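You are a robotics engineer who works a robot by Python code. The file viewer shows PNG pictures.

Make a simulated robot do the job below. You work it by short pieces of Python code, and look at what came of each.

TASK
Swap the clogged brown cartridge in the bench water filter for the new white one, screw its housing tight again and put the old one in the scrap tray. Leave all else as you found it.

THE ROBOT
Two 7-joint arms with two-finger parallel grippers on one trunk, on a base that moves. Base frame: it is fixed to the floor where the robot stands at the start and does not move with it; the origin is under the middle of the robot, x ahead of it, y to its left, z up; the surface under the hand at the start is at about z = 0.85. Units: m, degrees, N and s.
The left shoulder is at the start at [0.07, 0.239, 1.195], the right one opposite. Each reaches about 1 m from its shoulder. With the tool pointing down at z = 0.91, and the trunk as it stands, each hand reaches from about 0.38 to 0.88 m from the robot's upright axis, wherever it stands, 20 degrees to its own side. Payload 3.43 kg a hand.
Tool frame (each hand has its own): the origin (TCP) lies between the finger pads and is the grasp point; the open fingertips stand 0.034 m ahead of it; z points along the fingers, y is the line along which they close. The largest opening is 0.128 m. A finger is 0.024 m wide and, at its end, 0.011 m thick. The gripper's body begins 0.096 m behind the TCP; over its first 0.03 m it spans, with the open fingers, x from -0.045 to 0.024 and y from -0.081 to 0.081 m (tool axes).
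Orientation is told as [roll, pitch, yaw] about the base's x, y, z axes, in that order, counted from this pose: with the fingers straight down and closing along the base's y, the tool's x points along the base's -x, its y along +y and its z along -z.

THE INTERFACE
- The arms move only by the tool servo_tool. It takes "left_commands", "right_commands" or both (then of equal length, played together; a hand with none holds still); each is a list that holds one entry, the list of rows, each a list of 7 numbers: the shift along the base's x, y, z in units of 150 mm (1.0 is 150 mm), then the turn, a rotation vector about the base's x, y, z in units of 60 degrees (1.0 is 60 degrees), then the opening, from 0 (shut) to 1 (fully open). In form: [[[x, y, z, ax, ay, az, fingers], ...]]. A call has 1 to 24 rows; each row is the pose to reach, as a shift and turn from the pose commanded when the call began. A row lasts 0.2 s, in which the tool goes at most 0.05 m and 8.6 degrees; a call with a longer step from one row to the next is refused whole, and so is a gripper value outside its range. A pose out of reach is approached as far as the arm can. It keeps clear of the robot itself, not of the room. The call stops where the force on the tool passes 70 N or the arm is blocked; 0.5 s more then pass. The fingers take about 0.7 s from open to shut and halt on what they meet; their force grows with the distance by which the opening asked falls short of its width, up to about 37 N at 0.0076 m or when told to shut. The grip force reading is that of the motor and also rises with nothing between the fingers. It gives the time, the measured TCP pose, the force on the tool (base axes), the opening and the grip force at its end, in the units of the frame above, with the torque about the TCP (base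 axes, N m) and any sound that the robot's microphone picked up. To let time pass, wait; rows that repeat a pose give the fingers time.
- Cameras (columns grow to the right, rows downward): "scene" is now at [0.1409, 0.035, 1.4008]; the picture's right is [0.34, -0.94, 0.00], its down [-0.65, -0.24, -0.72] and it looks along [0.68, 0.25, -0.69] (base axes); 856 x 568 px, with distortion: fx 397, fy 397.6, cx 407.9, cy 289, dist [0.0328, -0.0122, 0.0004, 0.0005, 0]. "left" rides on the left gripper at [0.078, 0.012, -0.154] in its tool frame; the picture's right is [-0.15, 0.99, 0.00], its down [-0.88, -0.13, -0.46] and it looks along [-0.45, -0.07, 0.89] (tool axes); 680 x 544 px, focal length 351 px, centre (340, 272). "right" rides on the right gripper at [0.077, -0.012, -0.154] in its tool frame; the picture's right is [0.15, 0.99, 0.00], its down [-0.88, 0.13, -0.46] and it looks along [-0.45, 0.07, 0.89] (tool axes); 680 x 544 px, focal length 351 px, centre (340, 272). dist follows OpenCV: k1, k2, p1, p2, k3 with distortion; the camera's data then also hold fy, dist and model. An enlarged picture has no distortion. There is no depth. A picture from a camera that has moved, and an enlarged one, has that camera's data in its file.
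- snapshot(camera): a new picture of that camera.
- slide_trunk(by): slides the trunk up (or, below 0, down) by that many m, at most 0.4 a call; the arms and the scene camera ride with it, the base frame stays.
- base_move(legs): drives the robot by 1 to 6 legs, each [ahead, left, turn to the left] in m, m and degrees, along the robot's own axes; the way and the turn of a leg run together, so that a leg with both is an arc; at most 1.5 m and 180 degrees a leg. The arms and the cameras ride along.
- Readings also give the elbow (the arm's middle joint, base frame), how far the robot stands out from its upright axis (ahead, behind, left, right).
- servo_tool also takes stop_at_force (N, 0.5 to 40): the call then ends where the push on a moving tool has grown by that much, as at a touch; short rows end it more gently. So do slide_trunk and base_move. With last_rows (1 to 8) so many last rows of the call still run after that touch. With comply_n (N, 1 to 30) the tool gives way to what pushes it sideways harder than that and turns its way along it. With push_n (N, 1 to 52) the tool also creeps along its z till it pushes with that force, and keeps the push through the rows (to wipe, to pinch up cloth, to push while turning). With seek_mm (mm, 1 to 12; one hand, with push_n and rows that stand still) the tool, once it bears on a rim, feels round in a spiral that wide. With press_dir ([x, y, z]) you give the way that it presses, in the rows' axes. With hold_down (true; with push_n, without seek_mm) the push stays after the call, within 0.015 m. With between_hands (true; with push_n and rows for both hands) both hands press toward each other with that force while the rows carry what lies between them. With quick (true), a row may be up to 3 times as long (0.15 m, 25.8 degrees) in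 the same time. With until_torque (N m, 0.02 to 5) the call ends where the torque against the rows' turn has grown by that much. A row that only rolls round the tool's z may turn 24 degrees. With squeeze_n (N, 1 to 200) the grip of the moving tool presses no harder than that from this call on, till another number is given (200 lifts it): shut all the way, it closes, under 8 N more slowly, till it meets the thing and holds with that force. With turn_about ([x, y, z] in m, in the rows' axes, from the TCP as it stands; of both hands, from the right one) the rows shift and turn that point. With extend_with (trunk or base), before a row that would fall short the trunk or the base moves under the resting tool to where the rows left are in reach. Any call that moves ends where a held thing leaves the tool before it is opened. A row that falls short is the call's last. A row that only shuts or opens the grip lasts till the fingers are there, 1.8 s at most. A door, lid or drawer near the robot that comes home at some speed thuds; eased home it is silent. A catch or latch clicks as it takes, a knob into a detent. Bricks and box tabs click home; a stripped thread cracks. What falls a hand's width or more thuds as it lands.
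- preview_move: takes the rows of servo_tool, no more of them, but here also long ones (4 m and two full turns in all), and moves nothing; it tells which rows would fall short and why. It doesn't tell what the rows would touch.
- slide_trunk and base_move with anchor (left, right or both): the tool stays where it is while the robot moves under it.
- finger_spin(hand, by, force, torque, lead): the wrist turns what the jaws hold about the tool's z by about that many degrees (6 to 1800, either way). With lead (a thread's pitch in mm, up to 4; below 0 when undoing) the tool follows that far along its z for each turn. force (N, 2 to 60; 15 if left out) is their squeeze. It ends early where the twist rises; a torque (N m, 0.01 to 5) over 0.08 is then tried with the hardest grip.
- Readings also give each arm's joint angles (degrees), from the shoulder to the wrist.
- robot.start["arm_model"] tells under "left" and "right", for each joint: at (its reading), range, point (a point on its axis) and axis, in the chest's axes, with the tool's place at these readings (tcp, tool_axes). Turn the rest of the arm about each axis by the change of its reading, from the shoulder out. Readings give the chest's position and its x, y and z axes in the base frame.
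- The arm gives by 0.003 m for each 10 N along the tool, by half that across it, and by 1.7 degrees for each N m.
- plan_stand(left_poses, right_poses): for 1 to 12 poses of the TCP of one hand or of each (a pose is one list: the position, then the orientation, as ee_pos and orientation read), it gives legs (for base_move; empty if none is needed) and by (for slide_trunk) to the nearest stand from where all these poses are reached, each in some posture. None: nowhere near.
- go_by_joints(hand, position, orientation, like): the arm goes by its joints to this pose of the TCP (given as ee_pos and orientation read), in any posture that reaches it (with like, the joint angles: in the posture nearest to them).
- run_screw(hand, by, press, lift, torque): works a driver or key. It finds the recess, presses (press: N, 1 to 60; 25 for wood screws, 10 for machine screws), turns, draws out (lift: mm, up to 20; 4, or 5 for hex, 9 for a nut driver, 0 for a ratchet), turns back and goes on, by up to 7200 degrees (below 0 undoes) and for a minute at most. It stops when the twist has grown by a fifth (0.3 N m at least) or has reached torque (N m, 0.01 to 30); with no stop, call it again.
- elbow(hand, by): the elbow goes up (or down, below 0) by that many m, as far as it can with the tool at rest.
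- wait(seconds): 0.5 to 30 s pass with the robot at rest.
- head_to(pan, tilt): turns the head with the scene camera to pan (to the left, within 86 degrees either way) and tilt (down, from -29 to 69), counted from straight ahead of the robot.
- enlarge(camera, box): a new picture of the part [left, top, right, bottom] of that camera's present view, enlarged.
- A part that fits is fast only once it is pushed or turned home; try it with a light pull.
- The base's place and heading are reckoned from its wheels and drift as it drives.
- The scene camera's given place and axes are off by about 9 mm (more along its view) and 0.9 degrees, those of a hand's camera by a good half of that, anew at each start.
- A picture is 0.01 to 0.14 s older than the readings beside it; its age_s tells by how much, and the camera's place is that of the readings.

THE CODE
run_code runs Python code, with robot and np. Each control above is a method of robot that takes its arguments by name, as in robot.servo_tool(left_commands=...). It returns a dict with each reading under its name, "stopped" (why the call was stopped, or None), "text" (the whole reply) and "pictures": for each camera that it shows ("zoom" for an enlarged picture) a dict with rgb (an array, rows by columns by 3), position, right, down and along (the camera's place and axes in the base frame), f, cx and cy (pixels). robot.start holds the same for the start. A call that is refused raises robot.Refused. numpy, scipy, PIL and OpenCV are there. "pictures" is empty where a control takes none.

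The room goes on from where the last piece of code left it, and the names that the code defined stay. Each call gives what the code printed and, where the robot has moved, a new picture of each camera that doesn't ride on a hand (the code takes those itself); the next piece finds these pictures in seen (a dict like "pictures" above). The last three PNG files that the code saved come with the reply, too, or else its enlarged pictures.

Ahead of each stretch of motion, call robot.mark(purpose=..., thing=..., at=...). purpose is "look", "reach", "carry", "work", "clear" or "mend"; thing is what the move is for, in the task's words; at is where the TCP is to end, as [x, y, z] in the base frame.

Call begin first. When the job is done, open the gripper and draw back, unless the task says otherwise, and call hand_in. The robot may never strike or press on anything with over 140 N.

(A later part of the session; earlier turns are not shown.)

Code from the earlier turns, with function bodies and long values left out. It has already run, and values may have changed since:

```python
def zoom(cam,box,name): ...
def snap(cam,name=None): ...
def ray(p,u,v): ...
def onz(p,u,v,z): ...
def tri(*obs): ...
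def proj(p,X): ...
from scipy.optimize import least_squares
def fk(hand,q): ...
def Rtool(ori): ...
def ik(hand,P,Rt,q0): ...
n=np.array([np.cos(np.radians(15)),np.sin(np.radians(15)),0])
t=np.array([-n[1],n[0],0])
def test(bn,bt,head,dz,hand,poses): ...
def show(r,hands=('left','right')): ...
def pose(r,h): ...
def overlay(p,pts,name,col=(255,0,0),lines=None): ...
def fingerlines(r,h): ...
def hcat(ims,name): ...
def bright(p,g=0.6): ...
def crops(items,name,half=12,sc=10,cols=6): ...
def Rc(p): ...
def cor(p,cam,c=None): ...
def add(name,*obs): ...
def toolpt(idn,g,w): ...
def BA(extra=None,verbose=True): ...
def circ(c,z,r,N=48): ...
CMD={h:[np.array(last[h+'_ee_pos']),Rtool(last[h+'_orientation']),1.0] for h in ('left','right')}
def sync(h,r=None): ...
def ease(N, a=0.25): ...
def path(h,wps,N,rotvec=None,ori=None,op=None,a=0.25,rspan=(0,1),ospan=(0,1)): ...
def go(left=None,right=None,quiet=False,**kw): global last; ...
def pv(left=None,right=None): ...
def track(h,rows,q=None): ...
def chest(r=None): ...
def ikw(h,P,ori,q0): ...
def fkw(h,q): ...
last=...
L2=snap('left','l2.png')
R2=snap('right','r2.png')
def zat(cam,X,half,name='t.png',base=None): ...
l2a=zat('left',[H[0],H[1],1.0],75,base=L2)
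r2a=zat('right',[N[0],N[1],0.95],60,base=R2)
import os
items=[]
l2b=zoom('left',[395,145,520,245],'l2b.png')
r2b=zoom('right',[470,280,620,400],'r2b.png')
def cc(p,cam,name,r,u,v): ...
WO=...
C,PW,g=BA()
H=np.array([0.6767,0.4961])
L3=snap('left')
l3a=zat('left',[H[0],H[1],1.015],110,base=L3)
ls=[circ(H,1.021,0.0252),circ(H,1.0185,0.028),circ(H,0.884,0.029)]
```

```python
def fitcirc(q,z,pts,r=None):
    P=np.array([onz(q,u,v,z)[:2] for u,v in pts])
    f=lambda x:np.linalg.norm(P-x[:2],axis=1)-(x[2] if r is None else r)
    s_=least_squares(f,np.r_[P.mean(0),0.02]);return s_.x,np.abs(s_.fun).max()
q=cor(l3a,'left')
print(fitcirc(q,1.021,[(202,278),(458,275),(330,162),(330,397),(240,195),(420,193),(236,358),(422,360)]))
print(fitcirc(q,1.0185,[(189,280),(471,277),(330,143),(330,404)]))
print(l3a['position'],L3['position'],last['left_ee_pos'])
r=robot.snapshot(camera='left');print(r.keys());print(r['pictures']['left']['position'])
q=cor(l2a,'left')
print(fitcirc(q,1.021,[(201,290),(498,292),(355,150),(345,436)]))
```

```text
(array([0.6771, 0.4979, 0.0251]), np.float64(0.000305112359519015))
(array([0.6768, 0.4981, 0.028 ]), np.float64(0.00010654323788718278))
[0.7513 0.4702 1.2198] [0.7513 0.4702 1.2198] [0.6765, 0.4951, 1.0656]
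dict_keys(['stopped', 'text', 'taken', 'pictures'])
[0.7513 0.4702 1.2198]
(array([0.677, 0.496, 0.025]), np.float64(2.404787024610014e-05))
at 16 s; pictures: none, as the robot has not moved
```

```python
def rel(h,d,N,**k): return path(h,[CMD[h][0]+np.array(d,float)],N,**k)
go(left=rel('left',[0.0005,0.0028,-0.047],5))
L4=snap('left');rd4=last
P,R=pose(last,'left')
l4a=zat('left',P,110,base=L4)
ls=[circ(P,1.021,0.0251),circ(P,1.0185,0.028)]
overlay(bright(cor(l4a,'left')),[[P[0],P[1],1.021]],'o.png',lines=ls+fingerlines(last,'left'))
```

```text
t 17.8 stopped None
left pos [0.6765, 0.4976, 1.0191] ori [0.0, 0.0, 170.1] F [-0.2, -0.6, -0.1] T [0.01, -0.01, -0.03] w 0.0689 g 0.1 q [94.2, 25.8, -102.3, 85.7, 94.3, -79.8, -145.8]
  > left joints allow a turn about the tool's z of: [20.0, -320.0]
at 18 s; pictures: scene, t.png, o.png
```

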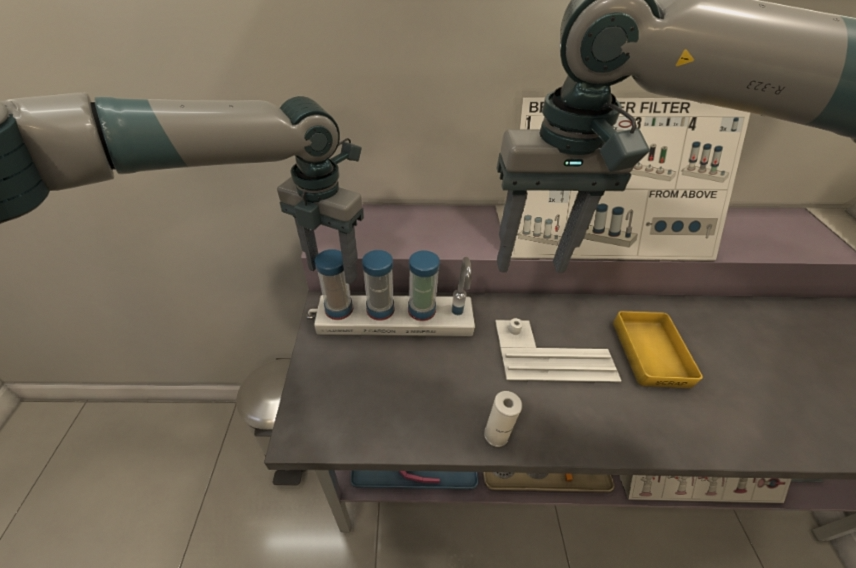

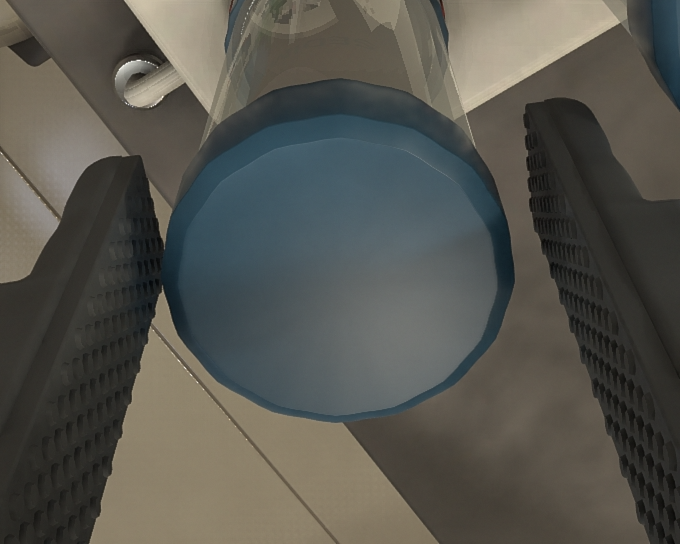

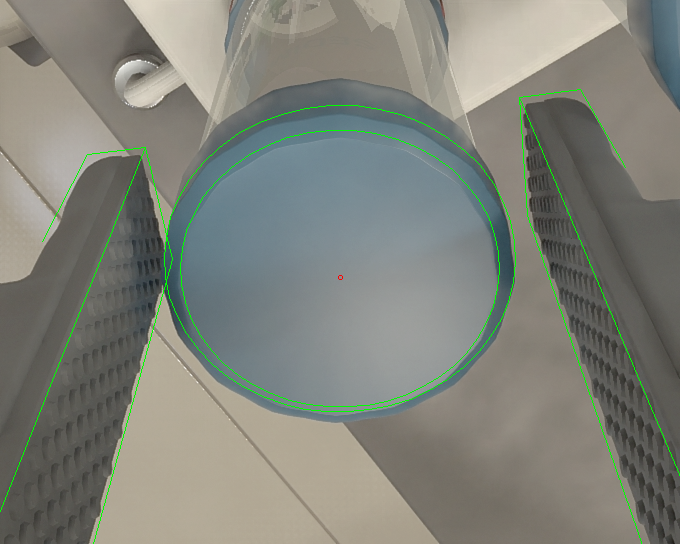

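```python
def hold(op,N=1): return [[0,0,0,0,0,0,float(op)] for _ in range(N)]
pre=zoom('scene',[300,240,450,340],'pre.png')
robot.mark(purpose='work',thing='housing of the brown cartridge',at=[0.6765,0.4976,1.019])
go(left=hold(0,3))
rdG=last
go(left=[[0,0,0,0,0,a/60,0] for a in (1,2,3,4)])
```

```text
t 19.3 stopped None
left pos [0.6763, 0.4981, 1.0188] ori [0.1, 0.1, 170.1] F [-2.1, 1.5, 0.3] T [-0.34, -0.06, -0.27] w 0.0557 g 37.1 q [94.1, 25.9, -102.1, 85.7, 94.2, -79.7, -145.9]
  > left joints allow a turn about the tool's z of: [20.0, -320.0]
t 20.5 stopped None
left pos [0.6763, 0.4981, 1.0188] ori [0.0, 0.1, 173.2] F [-1.3, 0.8, -0.6] T [0.09, -0.15, -0.07] w 0.0557 g 36.4 q [94.0, 25.9, -102.1, 85.7, 94.2, -79.8, -142.7]
  > left joints allow a turn about the tool's z of: [30.0, -330.0]
at 20 s; pictures: scene, pre.png
```

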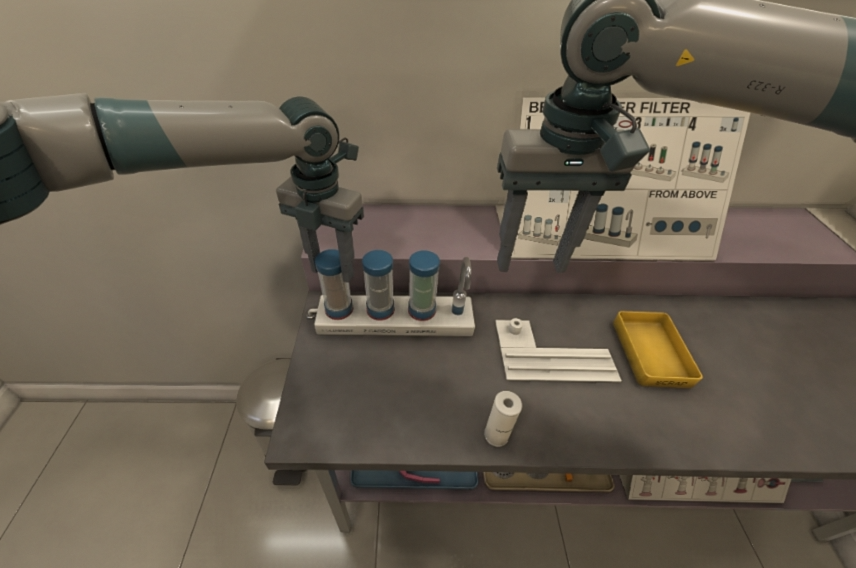

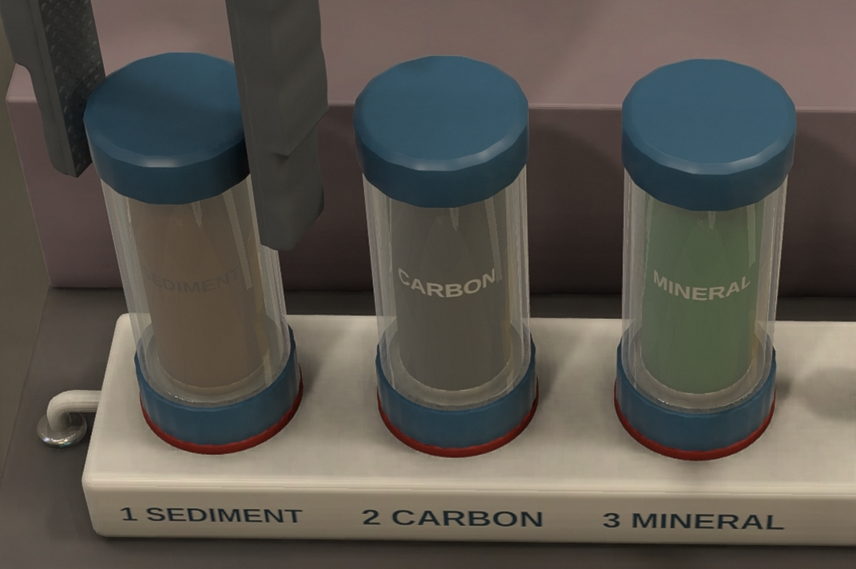

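```python
l5a=zoom('left',[230,185,450,361],'l5a.png')
go(left=[[0,0,0.0001/0.15*a/20,0,0,a/60,0] for a in (3,7,12,17,20)])
l5b=zoom('left',[230,185,450,361],'l5b.png')
post=zoom('scene',[300,240,450,340],'post.png')
```

```text
t 22.3 stopped None
left pos [0.6763, 0.4979, 1.019] ori [0.0, 0.2, -166.3] F [0.0, 0.7, 0.4] T [-0.04, 0.15, 0.0] w 0.0556 g 36.9 q [94.4, 25.8, -102.8, 85.9, 94.4, -79.1, -122.1]
  > left joints allow a turn about the tool's z of: [50.0, -310.0]
at 22 s; pictures: scene, l5a.png, l5b.png, post.png
```

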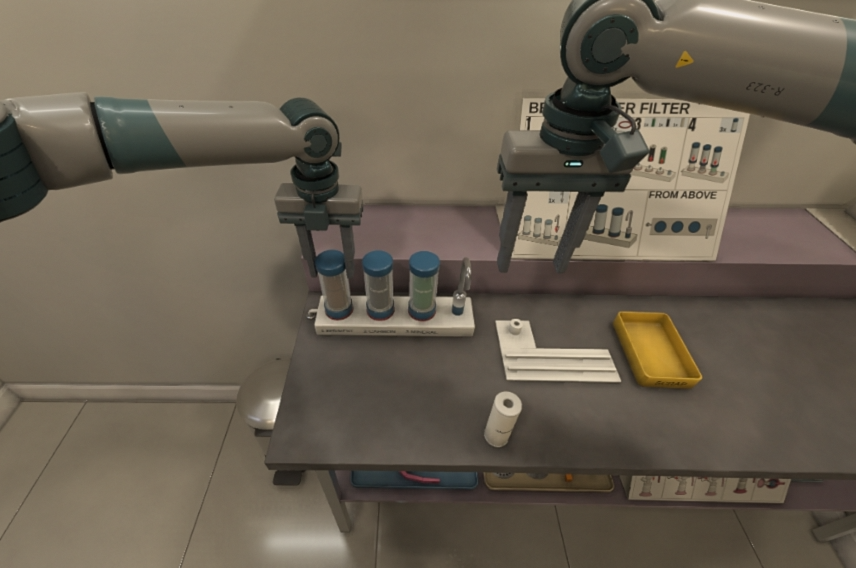

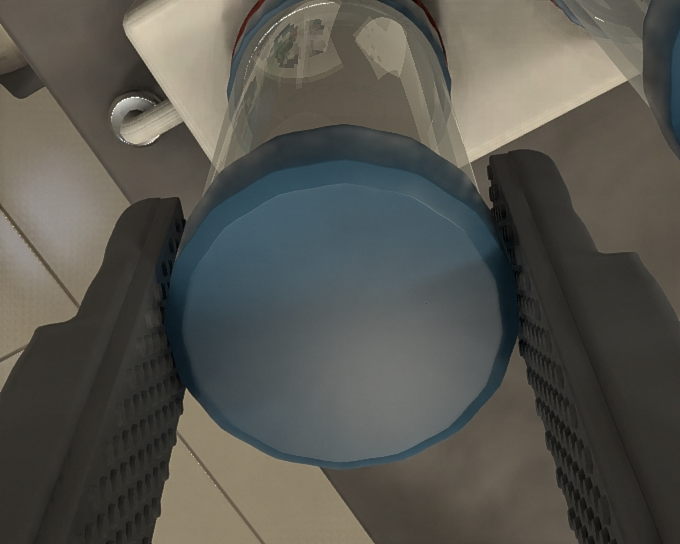

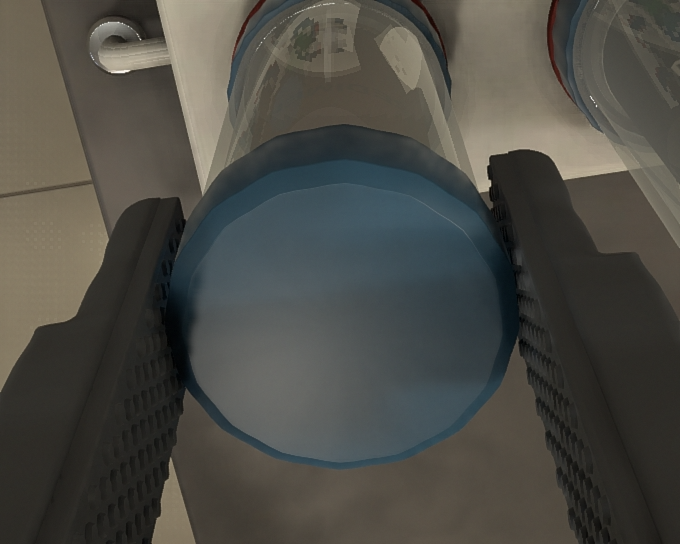

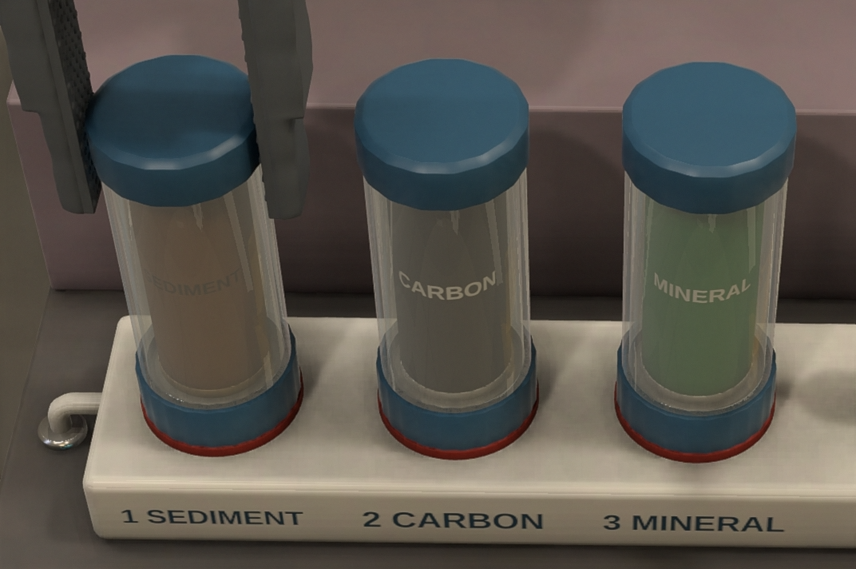

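```python
def spin(deg,N,lead=0.0,op=0.0,a=0.2,d=(0,0,0)):
    return [[float(d[0]*x/0.15),float(d[1]*x/0.15),float((deg*x/360*lead/1000+d[2]*x)/0.15),0,0,float(deg*x/60),op] for x in ease(N,a)]
TURN=24.0  # commanded degrees undone so far
rows=spin(280,20,lead=3)
pv(rows)
try:
    go(left=rows);TURN+=280
except robot.Refused as ex: print(ex)
l5c=zoom('left',[230,185,450,361],'l5c.png')
post=zoom('scene',[300,240,450,340],'post.png')
```

```text
every row is in reach
t 26.8 stopped None
left pos [0.677, 0.4981, 1.0216] ori [0.2, 0.1, 114.1] F [-1.9, 2.9, 2.1] T [0.02, 0.06, -0.05] w 0.0556 g 36.4 q [102.8, 23.1, -116.6, 85.5, 104.1, -69.8, 156.0]
  > left joints allow a turn about the tool's z of: [320.0, -30.0]
at 27 s; pictures: scene, l5c.png, post.png
```

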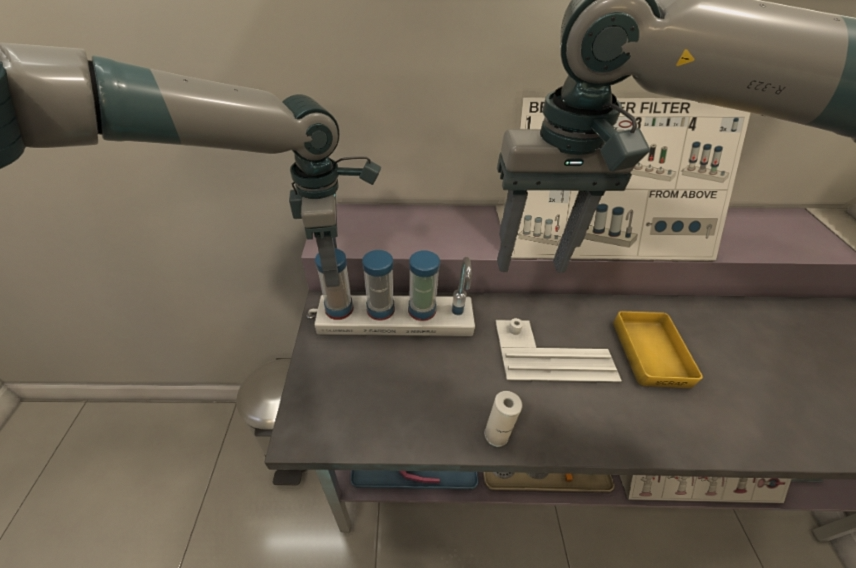

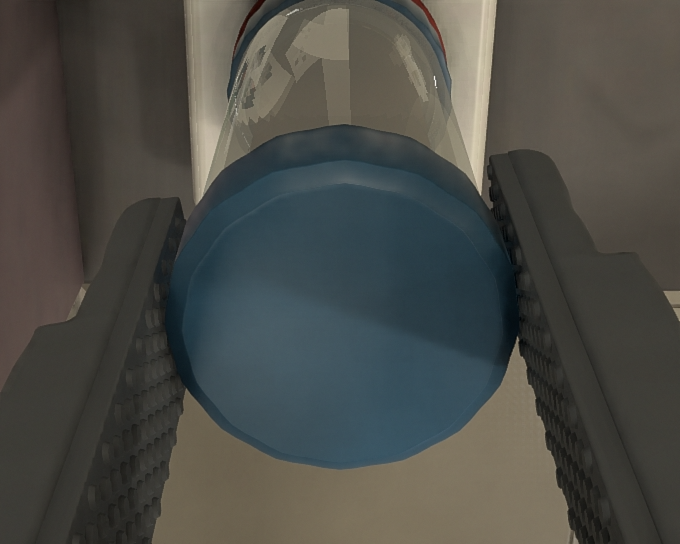

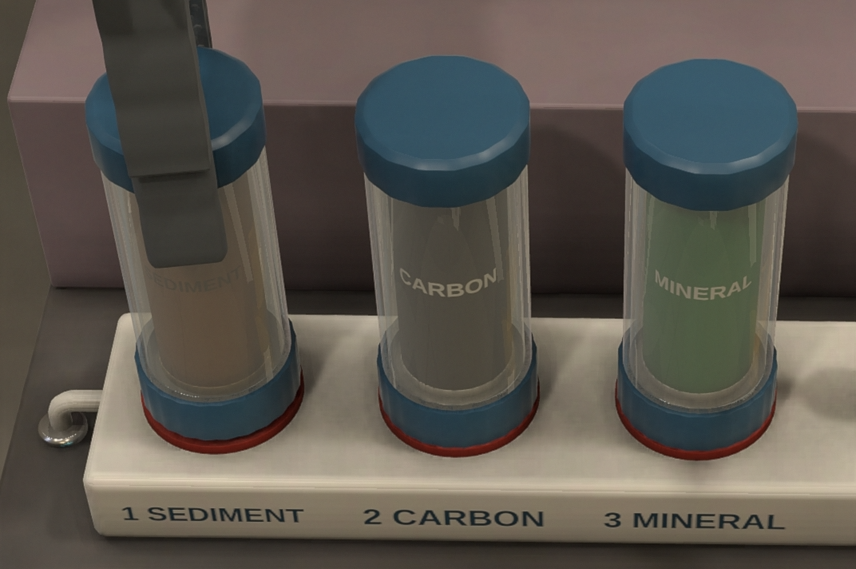

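```python
def regrip(deg,N=16,op=0.52,d=(0,0,0)):
    rows=hold(op,1)+spin(deg,N,0,op,a=0.15,d=d)
    e=list(rows[-1]);e[6]=0.0
    return rows+[list(rows[-1]),e]
go(left=regrip(-306))
l6a=zoom('left',[230,185,450,361],'l6a.png')
go(left=spin(306,20,lead=4.2));TURN+=306
l6b=zoom('left',[230,185,450,361],'l6b.png')
post=zoom('scene',[300,240,450,340],'post.png')
```

```text
t 32.6 stopped None
left pos [0.6773, 0.4977, 1.0212] ori [0.0, 0.1, 167.8] F [2.0, 2.0, -0.1] T [0.05, -0.05, -0.01] w 0.0549 g 36.8 q [94.4, 25.8, -102.1, 85.8, 94.4, -80.0, -147.9]
  > left joints allow a turn about the tool's z of: [20.0, -320.0]
t 37.1 stopped None
left pos [0.6773, 0.4979, 1.0238] ori [-0.1, 0.0, 113.8] F [2.4, 1.6, -2.0] T [-0.01, -0.04, -0.04] w 0.0549 g 36.8 q [102.9, 23.3, -116.2, 85.9, 103.9, -70.0, 156.3]
  > left joints allow a turn about the tool's z of: [330.0, -30.0]
at 37 s; pictures: scene, l6a.png, l6b.png, post.png
```

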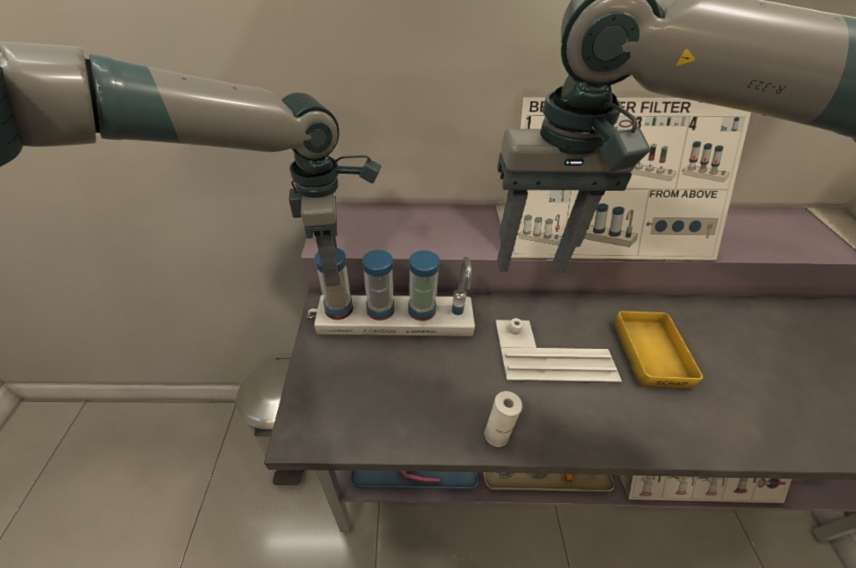

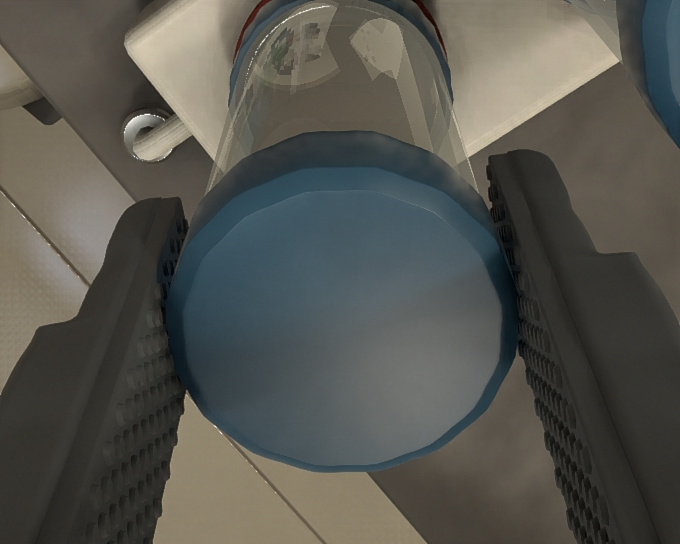

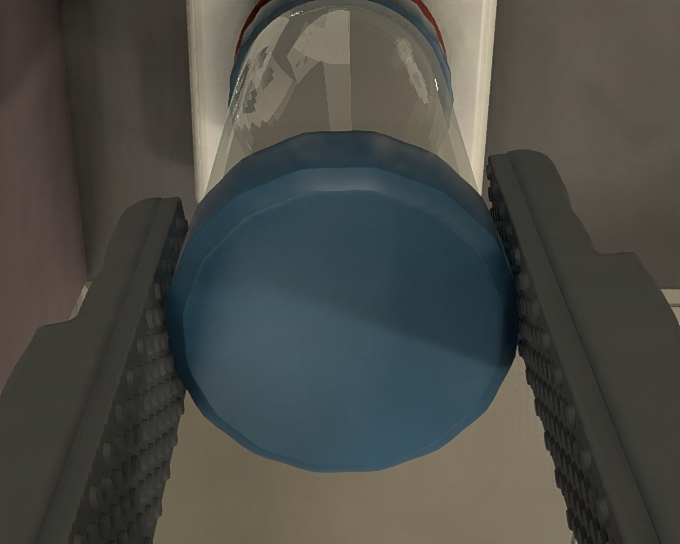

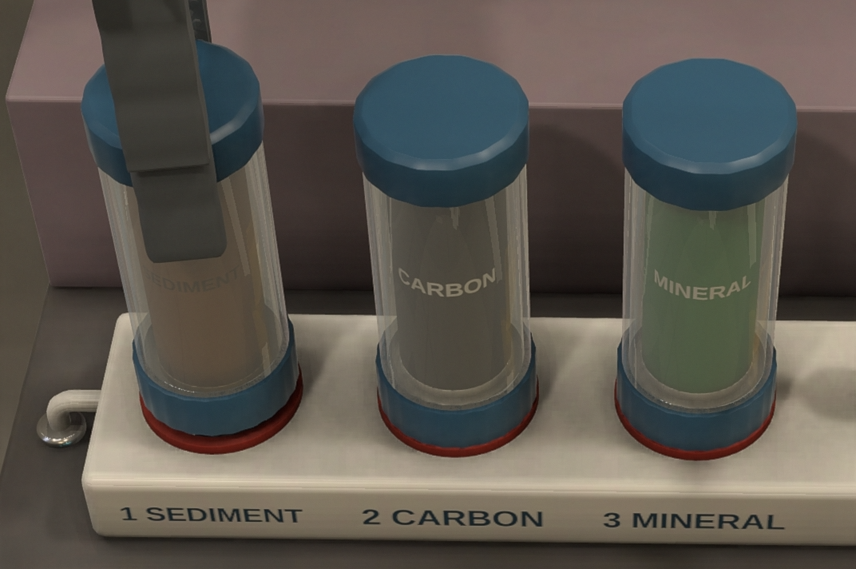

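```python
go(left=rel('left',[0,0,0.003],2,a=0),stop_at_force=6)
```

```text
t 37.7 stopped None
left pos [0.6773, 0.4979, 1.0238] ori [0.0, 0.1, 113.8] F [0.0, 1.1, -6.6] T [-0.01, -0.12, 0.02] w 0.0549 g 37.1 q [102.9, 23.2, -116.2, 85.9, 103.9, -70.1, 156.4]
  > left joints allow a turn about the tool's z of: [320.0, -30.0]
at 38 s; pictures: scene
```

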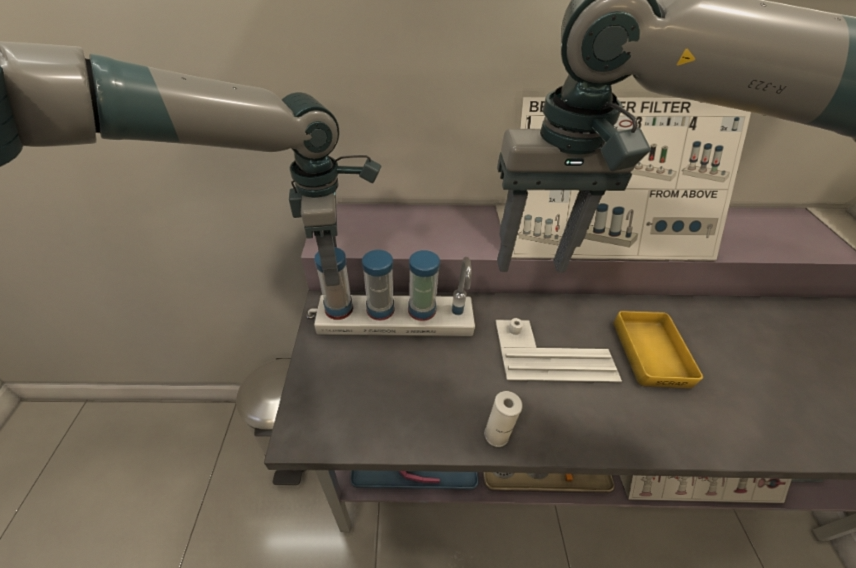

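```python
rows=[[0,0,-0.0038/0.15,0,0,0,0.0]]+[[r_[0],r_[1],r_[2]-0.0038/0.15]+r_[3:] for r_ in regrip(-306)]
go(left=rows)
l7a=zoom('left',[230,185,450,361],'l7a.png')
go(left=spin(306,20,lead=3.0,d=(0,0,0.0025)));TURN+=306
l7b=zoom('left',[230,185,450,361],'l7b.png')
post=zoom('scene',[300,240,450,340],'post.png');print(CMD['left'][0])
```

```text
t 43.0 stopped None
left pos [0.6762, 0.4975, 1.0243] ori [-0.1, 0.4, 167.9] F [-0.8, 1.4, -0.8] T [0.0, -0.02, -0.01] w 0.0549 g 36.8 q [94.0, 25.9, -101.5, 85.9, 93.9, -80.3, -147.8]
  > left joints allow a turn about the tool's z of: [20.0, -320.0]
t 47.5 stopped None
left pos [0.677, 0.4978, 1.0271] ori [-0.1, 0.2, 113.9] F [0.0, 0.2, -4.9] T [0.06, -0.06, -0.06] w 0.0549 g 36.8 q [103.4, 23.4, -116.1, 86.1, 104.2, -70.4, 156.3]
  > left joints allow a turn about the tool's z of: [320.0, -30.0]
[0.6772 0.4989 1.0293]
at 48 s; pictures: scene, l7a.png, l7b.png, post.png
```

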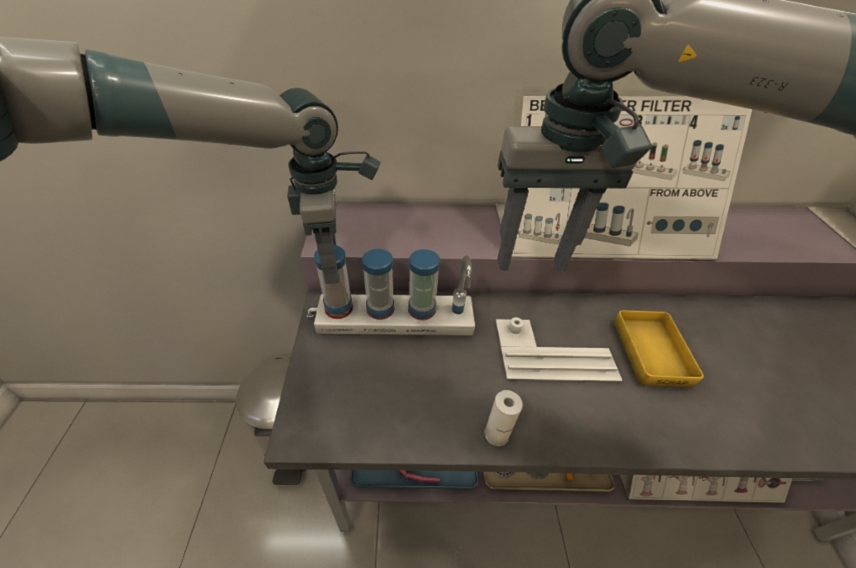

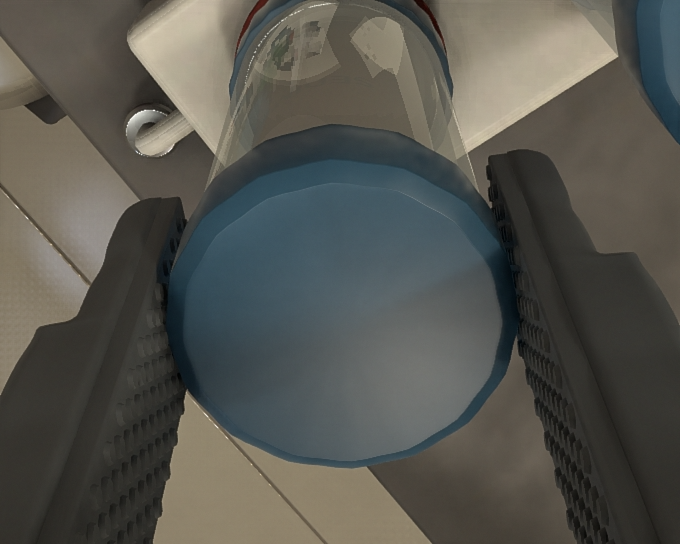

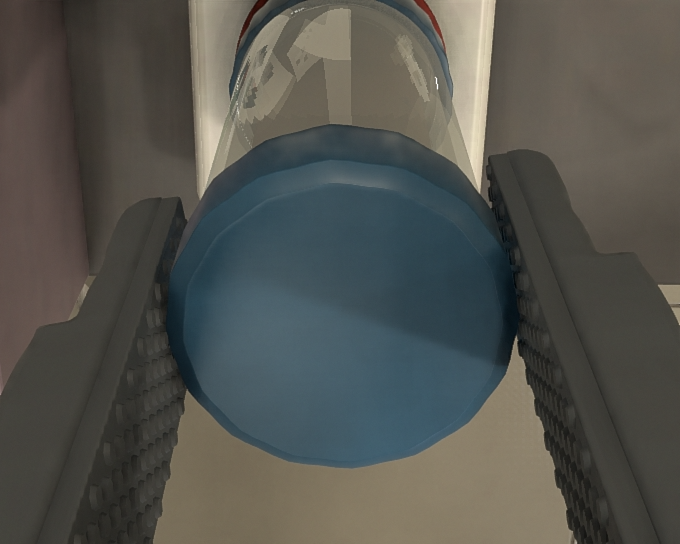

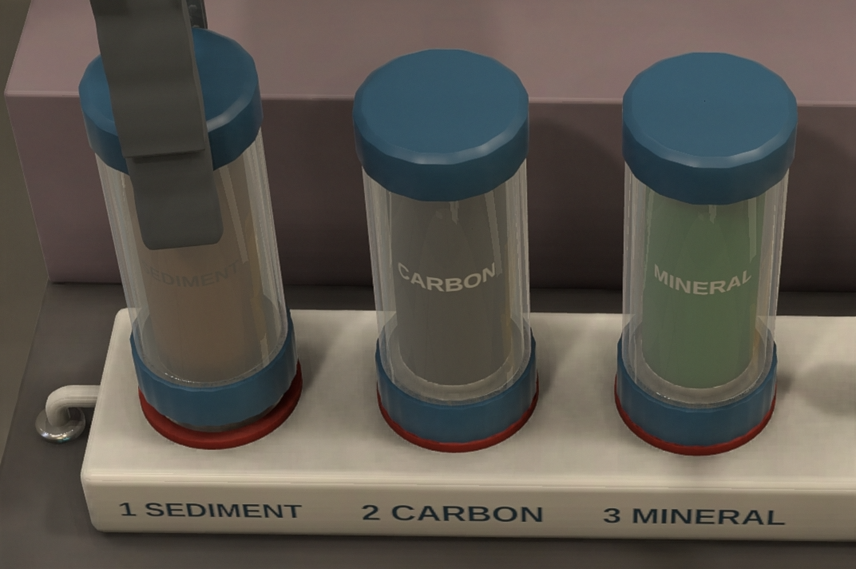

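```python
rows=[[0,0,-0.0024/0.15,0,0,0,0.0]]+[[r_[0],r_[1],r_[2]-0.0024/0.15]+r_[3:] for r_ in regrip(-306)]
go(left=rows)
l8a=zoom('left',[230,185,450,361],'l8a.png')
go(left=spin(306,20,lead=3.0,d=(0,0,0.0028)));TURN+=306
l8b=zoom('left',[230,185,450,361],'l8b.png')
post=zoom('scene',[300,240,450,340],'post.png');print(CMD['left'][0])
```

```text
t 52.8 stopped None
left pos [0.6768, 0.4975, 1.0271] ori [0.2, 0.1, 167.9] F [-1.0, 1.0, -0.3] T [0.01, -0.03, -0.01] w 0.0553 g 37.1 q [94.1, 26.1, -100.7, 85.8, 94.2, -81.0, -148.2]
  > left joints allow a turn about the tool's z of: [20.0, -320.0]
t 57.3 stopped None
left pos [0.6766, 0.4969, 1.0316] ori [0.3, 0.2, 113.8] F [-0.6, 0.5, -1.2] T [-0.01, -0.02, -0.02] w 0.0553 g 37.3 q [102.9, 23.5, -115.3, 85.6, 104.2, -71.1, 155.9]
  > left joints allow a turn about the tool's z of: [330.0, -30.0]
[0.6772 0.4989 1.0322]
at 57 s; pictures: scene, l8a.png, l8b.png, post.png
```

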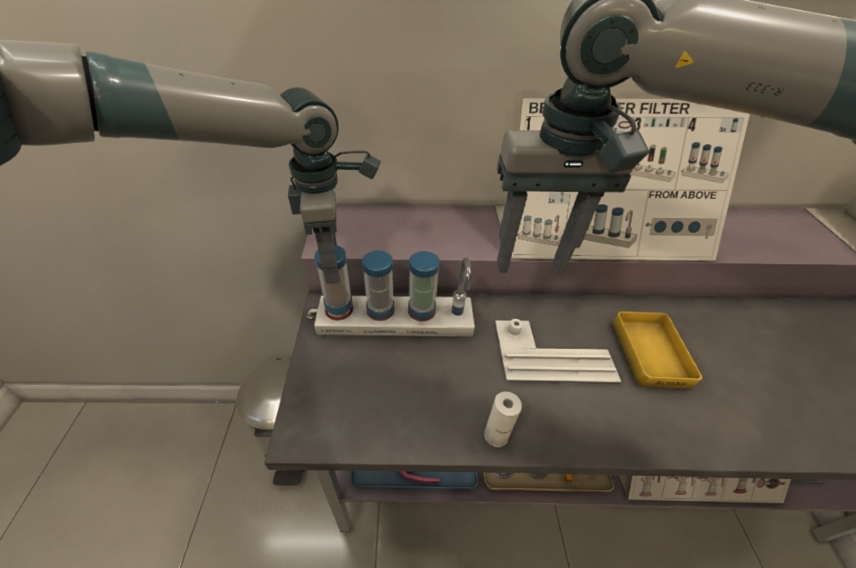

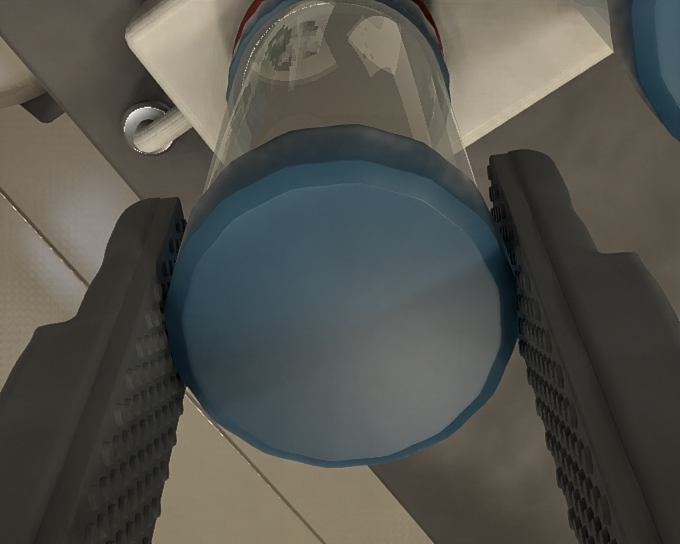

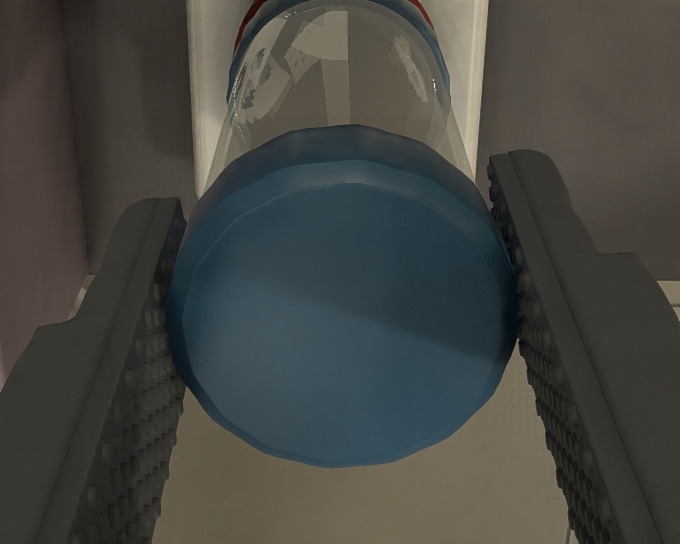

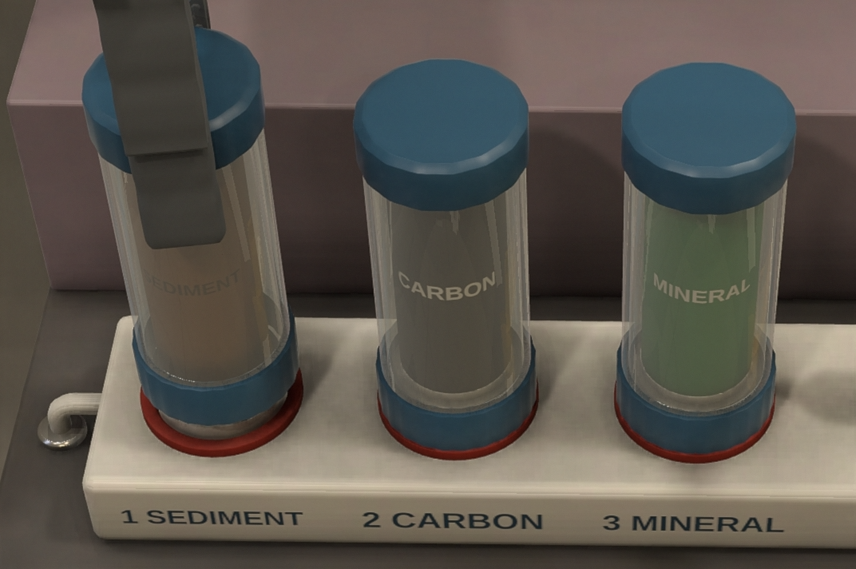

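```python
rdFree=last;CMDfree=[CMD['left'][0].copy(),CMD['left'][1].copy()]
robot.mark(purpose='carry',thing='housing',at=[0.677,0.497,1.168])
r=go(left=rel('left',[0,0,0.015],3,a=0),stop_at_force=6)
if not r['stopped']:
    pv(rel('left',[0,0,0.121],10))
    go(left=rel('left',[0,0,0.121],10))
rdUp=last;CMDup=[CMD['left'][0].copy(),CMD['left'][1].copy()]
post=zoom('scene',[260,170,460,345],'post.png')
l9=zoom('left',[230,130,450,306],'l9.png')
r9=zoom('right',[470,240,680,408],'r9.png')
```

```text
t 58.5 stopped None
left pos [0.6773, 0.4969, 1.0456] ori [0.3, 0.2, 113.8] F [-0.6, -0.3, -0.9] T [0.0, -0.01, -0.02] w 0.0553 g 36.8 q [103.9, 23.6, -114.6, 85.6, 105.0, -72.4, 155.7]
  > left joints allow a turn about the tool's z of: [330.0, -30.0]
every row is in reach
t 61.0 stopped None
left pos [0.678, 0.4976, 1.1671] ori [0.3, 0.2, 113.8] F [0.4, 0.0, -0.9] T [-0.01, 0.06, -0.01] w 0.0553 g 36.9 q [113.3, 23.6, -111.1, 83.0, 112.9, -81.8, 152.5]
  > left joints allow a turn about the tool's z of: [320.0, -20.0]
at 61 s; pictures: scene, post.png, l9.png, r9.png
```

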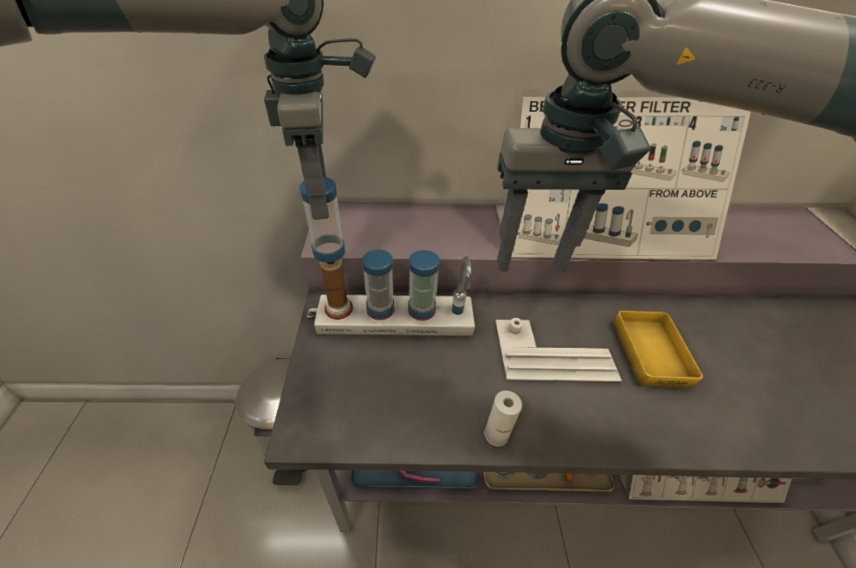

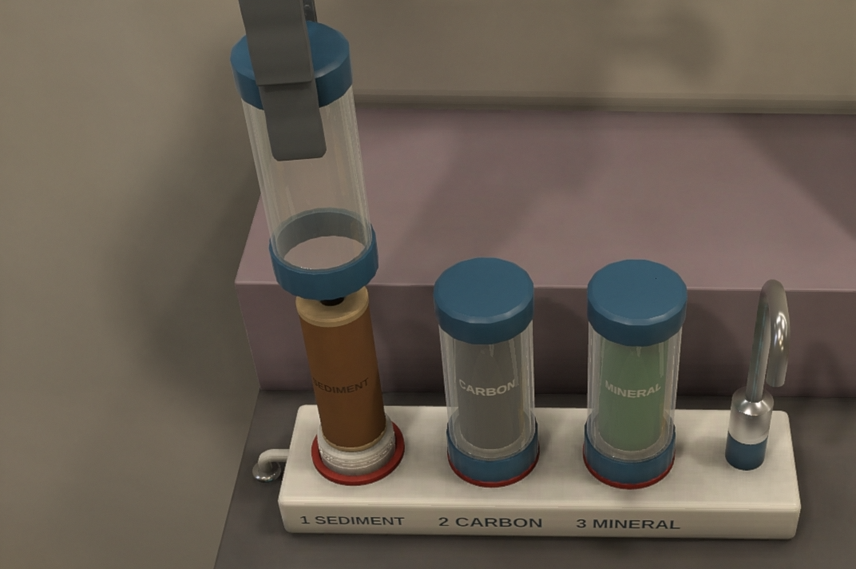

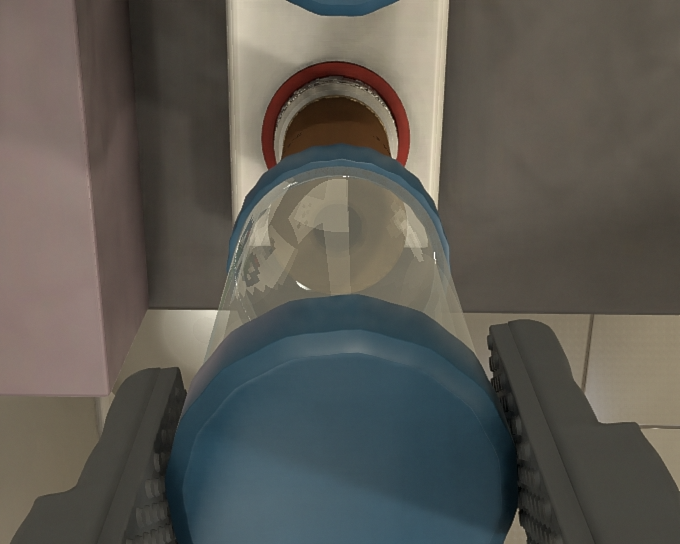

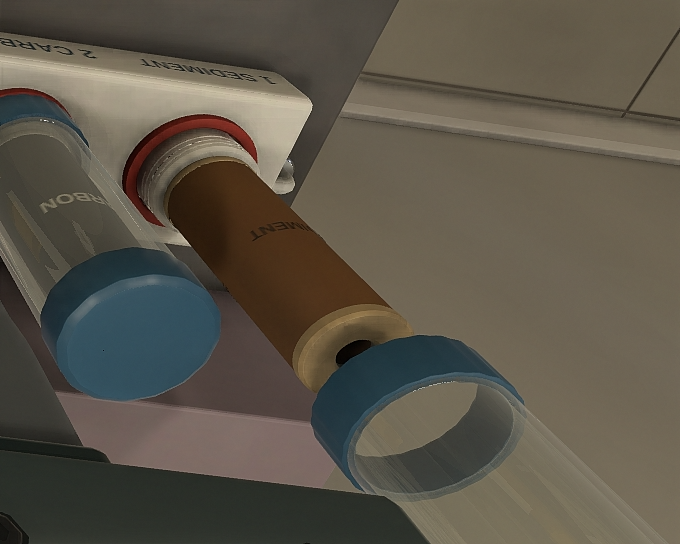

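```python
qs=cor(post,'scene');qr=cor(r9,'right')
H=np.array([0.6768,0.4972])
ls=[circ(H,1.005,0.0195),circ(H,0.898,0.02),circ(H,0.882,0.0295)]
hcat([overlay(bright(qs),[],'t.png',lines=ls),overlay(bright(qr),[],'t.png',lines=ls)],'o.png')
print(tri((qs,332,299),(qr,355,353)))
LW=np.r_[H,1.168]+0.25*t-0.04*n
lr=path('left',[LW],14,rotvec=[0,0,-85])
rr=path('right',[[0.66,0.38,1.14],[H[0],H[1],1.075]],14,ori=[0,0,15],op=0.5)
pv(lr,rr);os.remove('t.png')
```

```text
(array([0.6772, 0.4972, 1.0097]), [0.0007, 0.0007])
every row is in reach
at 61 s; pictures: scene, o.png
```

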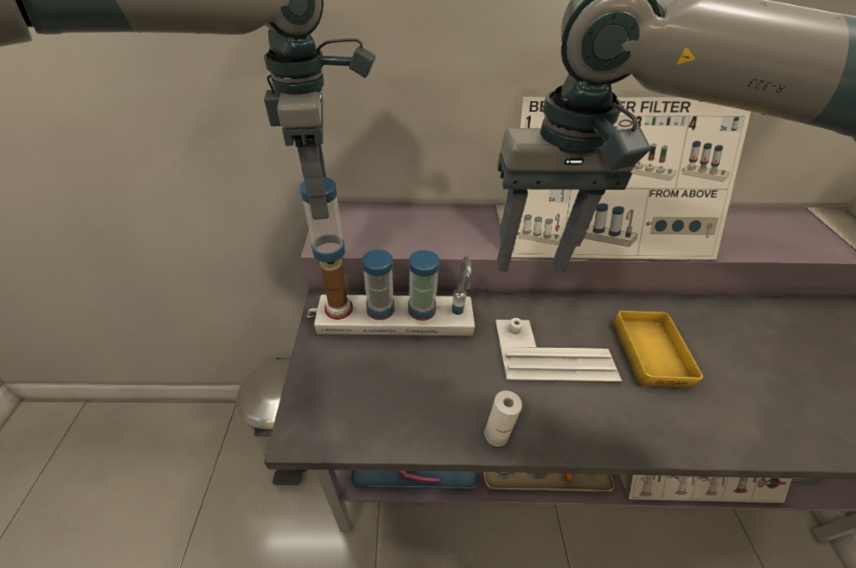

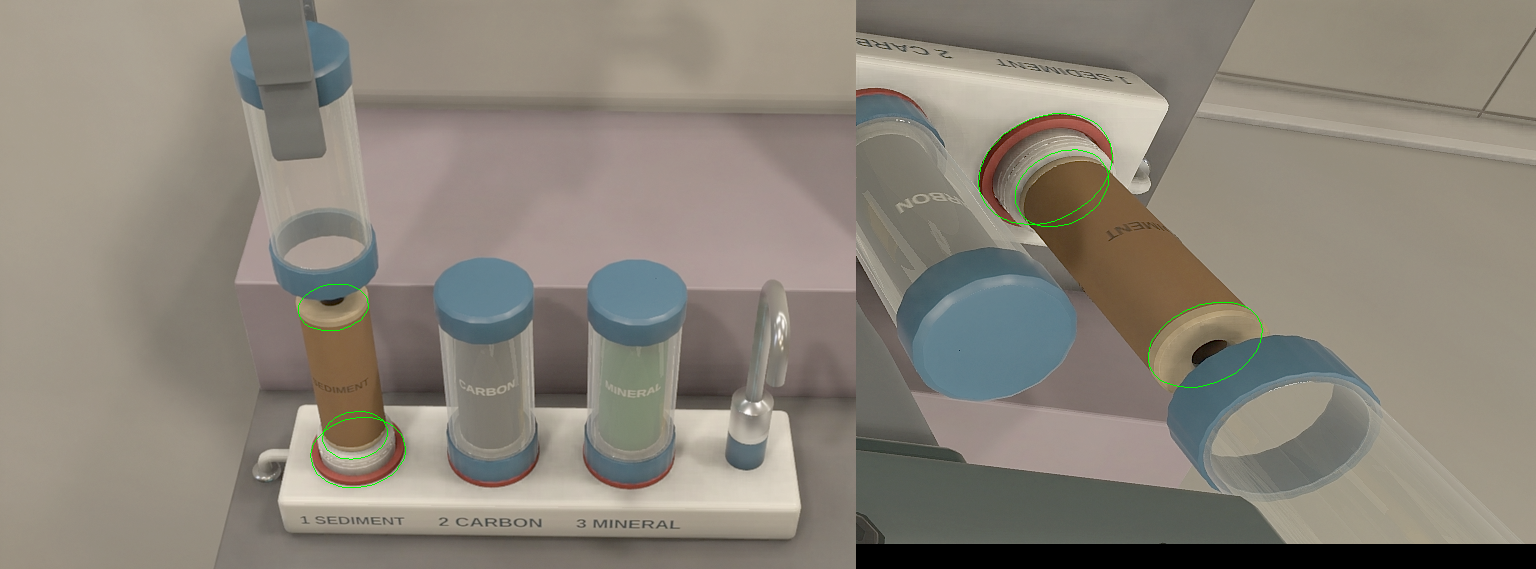

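```python
rr=path('right',[[0.66,0.38,1.14],[H[0],H[1],1.07]],14,ori=[0,0,15],op=0.44)
robot.mark(purpose='reach',thing='brown cartridge',at=[float(H[0]),float(H[1]),0.99])
go(left=lr,right=rr)
R10=snap('right','r10.png');L10=snap('left','l10.png');rd10=last
r10a=zat('right',[H[0],H[1],1.0],90,base=R10)
P,R=pose(last,'right')
overlay(bright(cor(r10a,'right')),[[P[0],P[1],1.009]],'o.png',lines=[circ(P,1.009,0.0195),circ(P,1.009,0.0075),circ(P,0.884,0.029)]+fingerlines(last,'right'));os.remove('t.png')
```

```text
t 65.3 stopped None
left pos [0.5729, 0.7271, 1.1676] ori [-0.1, 0.6, 28.9] F [1.4, 0.3, -0.4] T [-0.01, -0.01, 0.01] w 0.0553 g 36.9 q [112.1, 51.5, -106.4, 91.2, 103.8, -91.2, 51.6]
right pos [0.6772, 0.4977, 1.0702] ori [0.0, 0.2, 15.1] F [-0.4, -0.2, 0.1] T [0.02, -0.02, 0.02] w 0.0562 g 0.1 q [92.5, -6.1, -92.0, 58.0, -86.7, 89.2, -116.0]
  > left joints allow a turn about the tool's z of: [220.0, -120.0]
  > right joints allow a turn about the tool's z of: [290.0, -50.0]
at 65 s; pictures: scene, r10.png, l10.png, o.png
```

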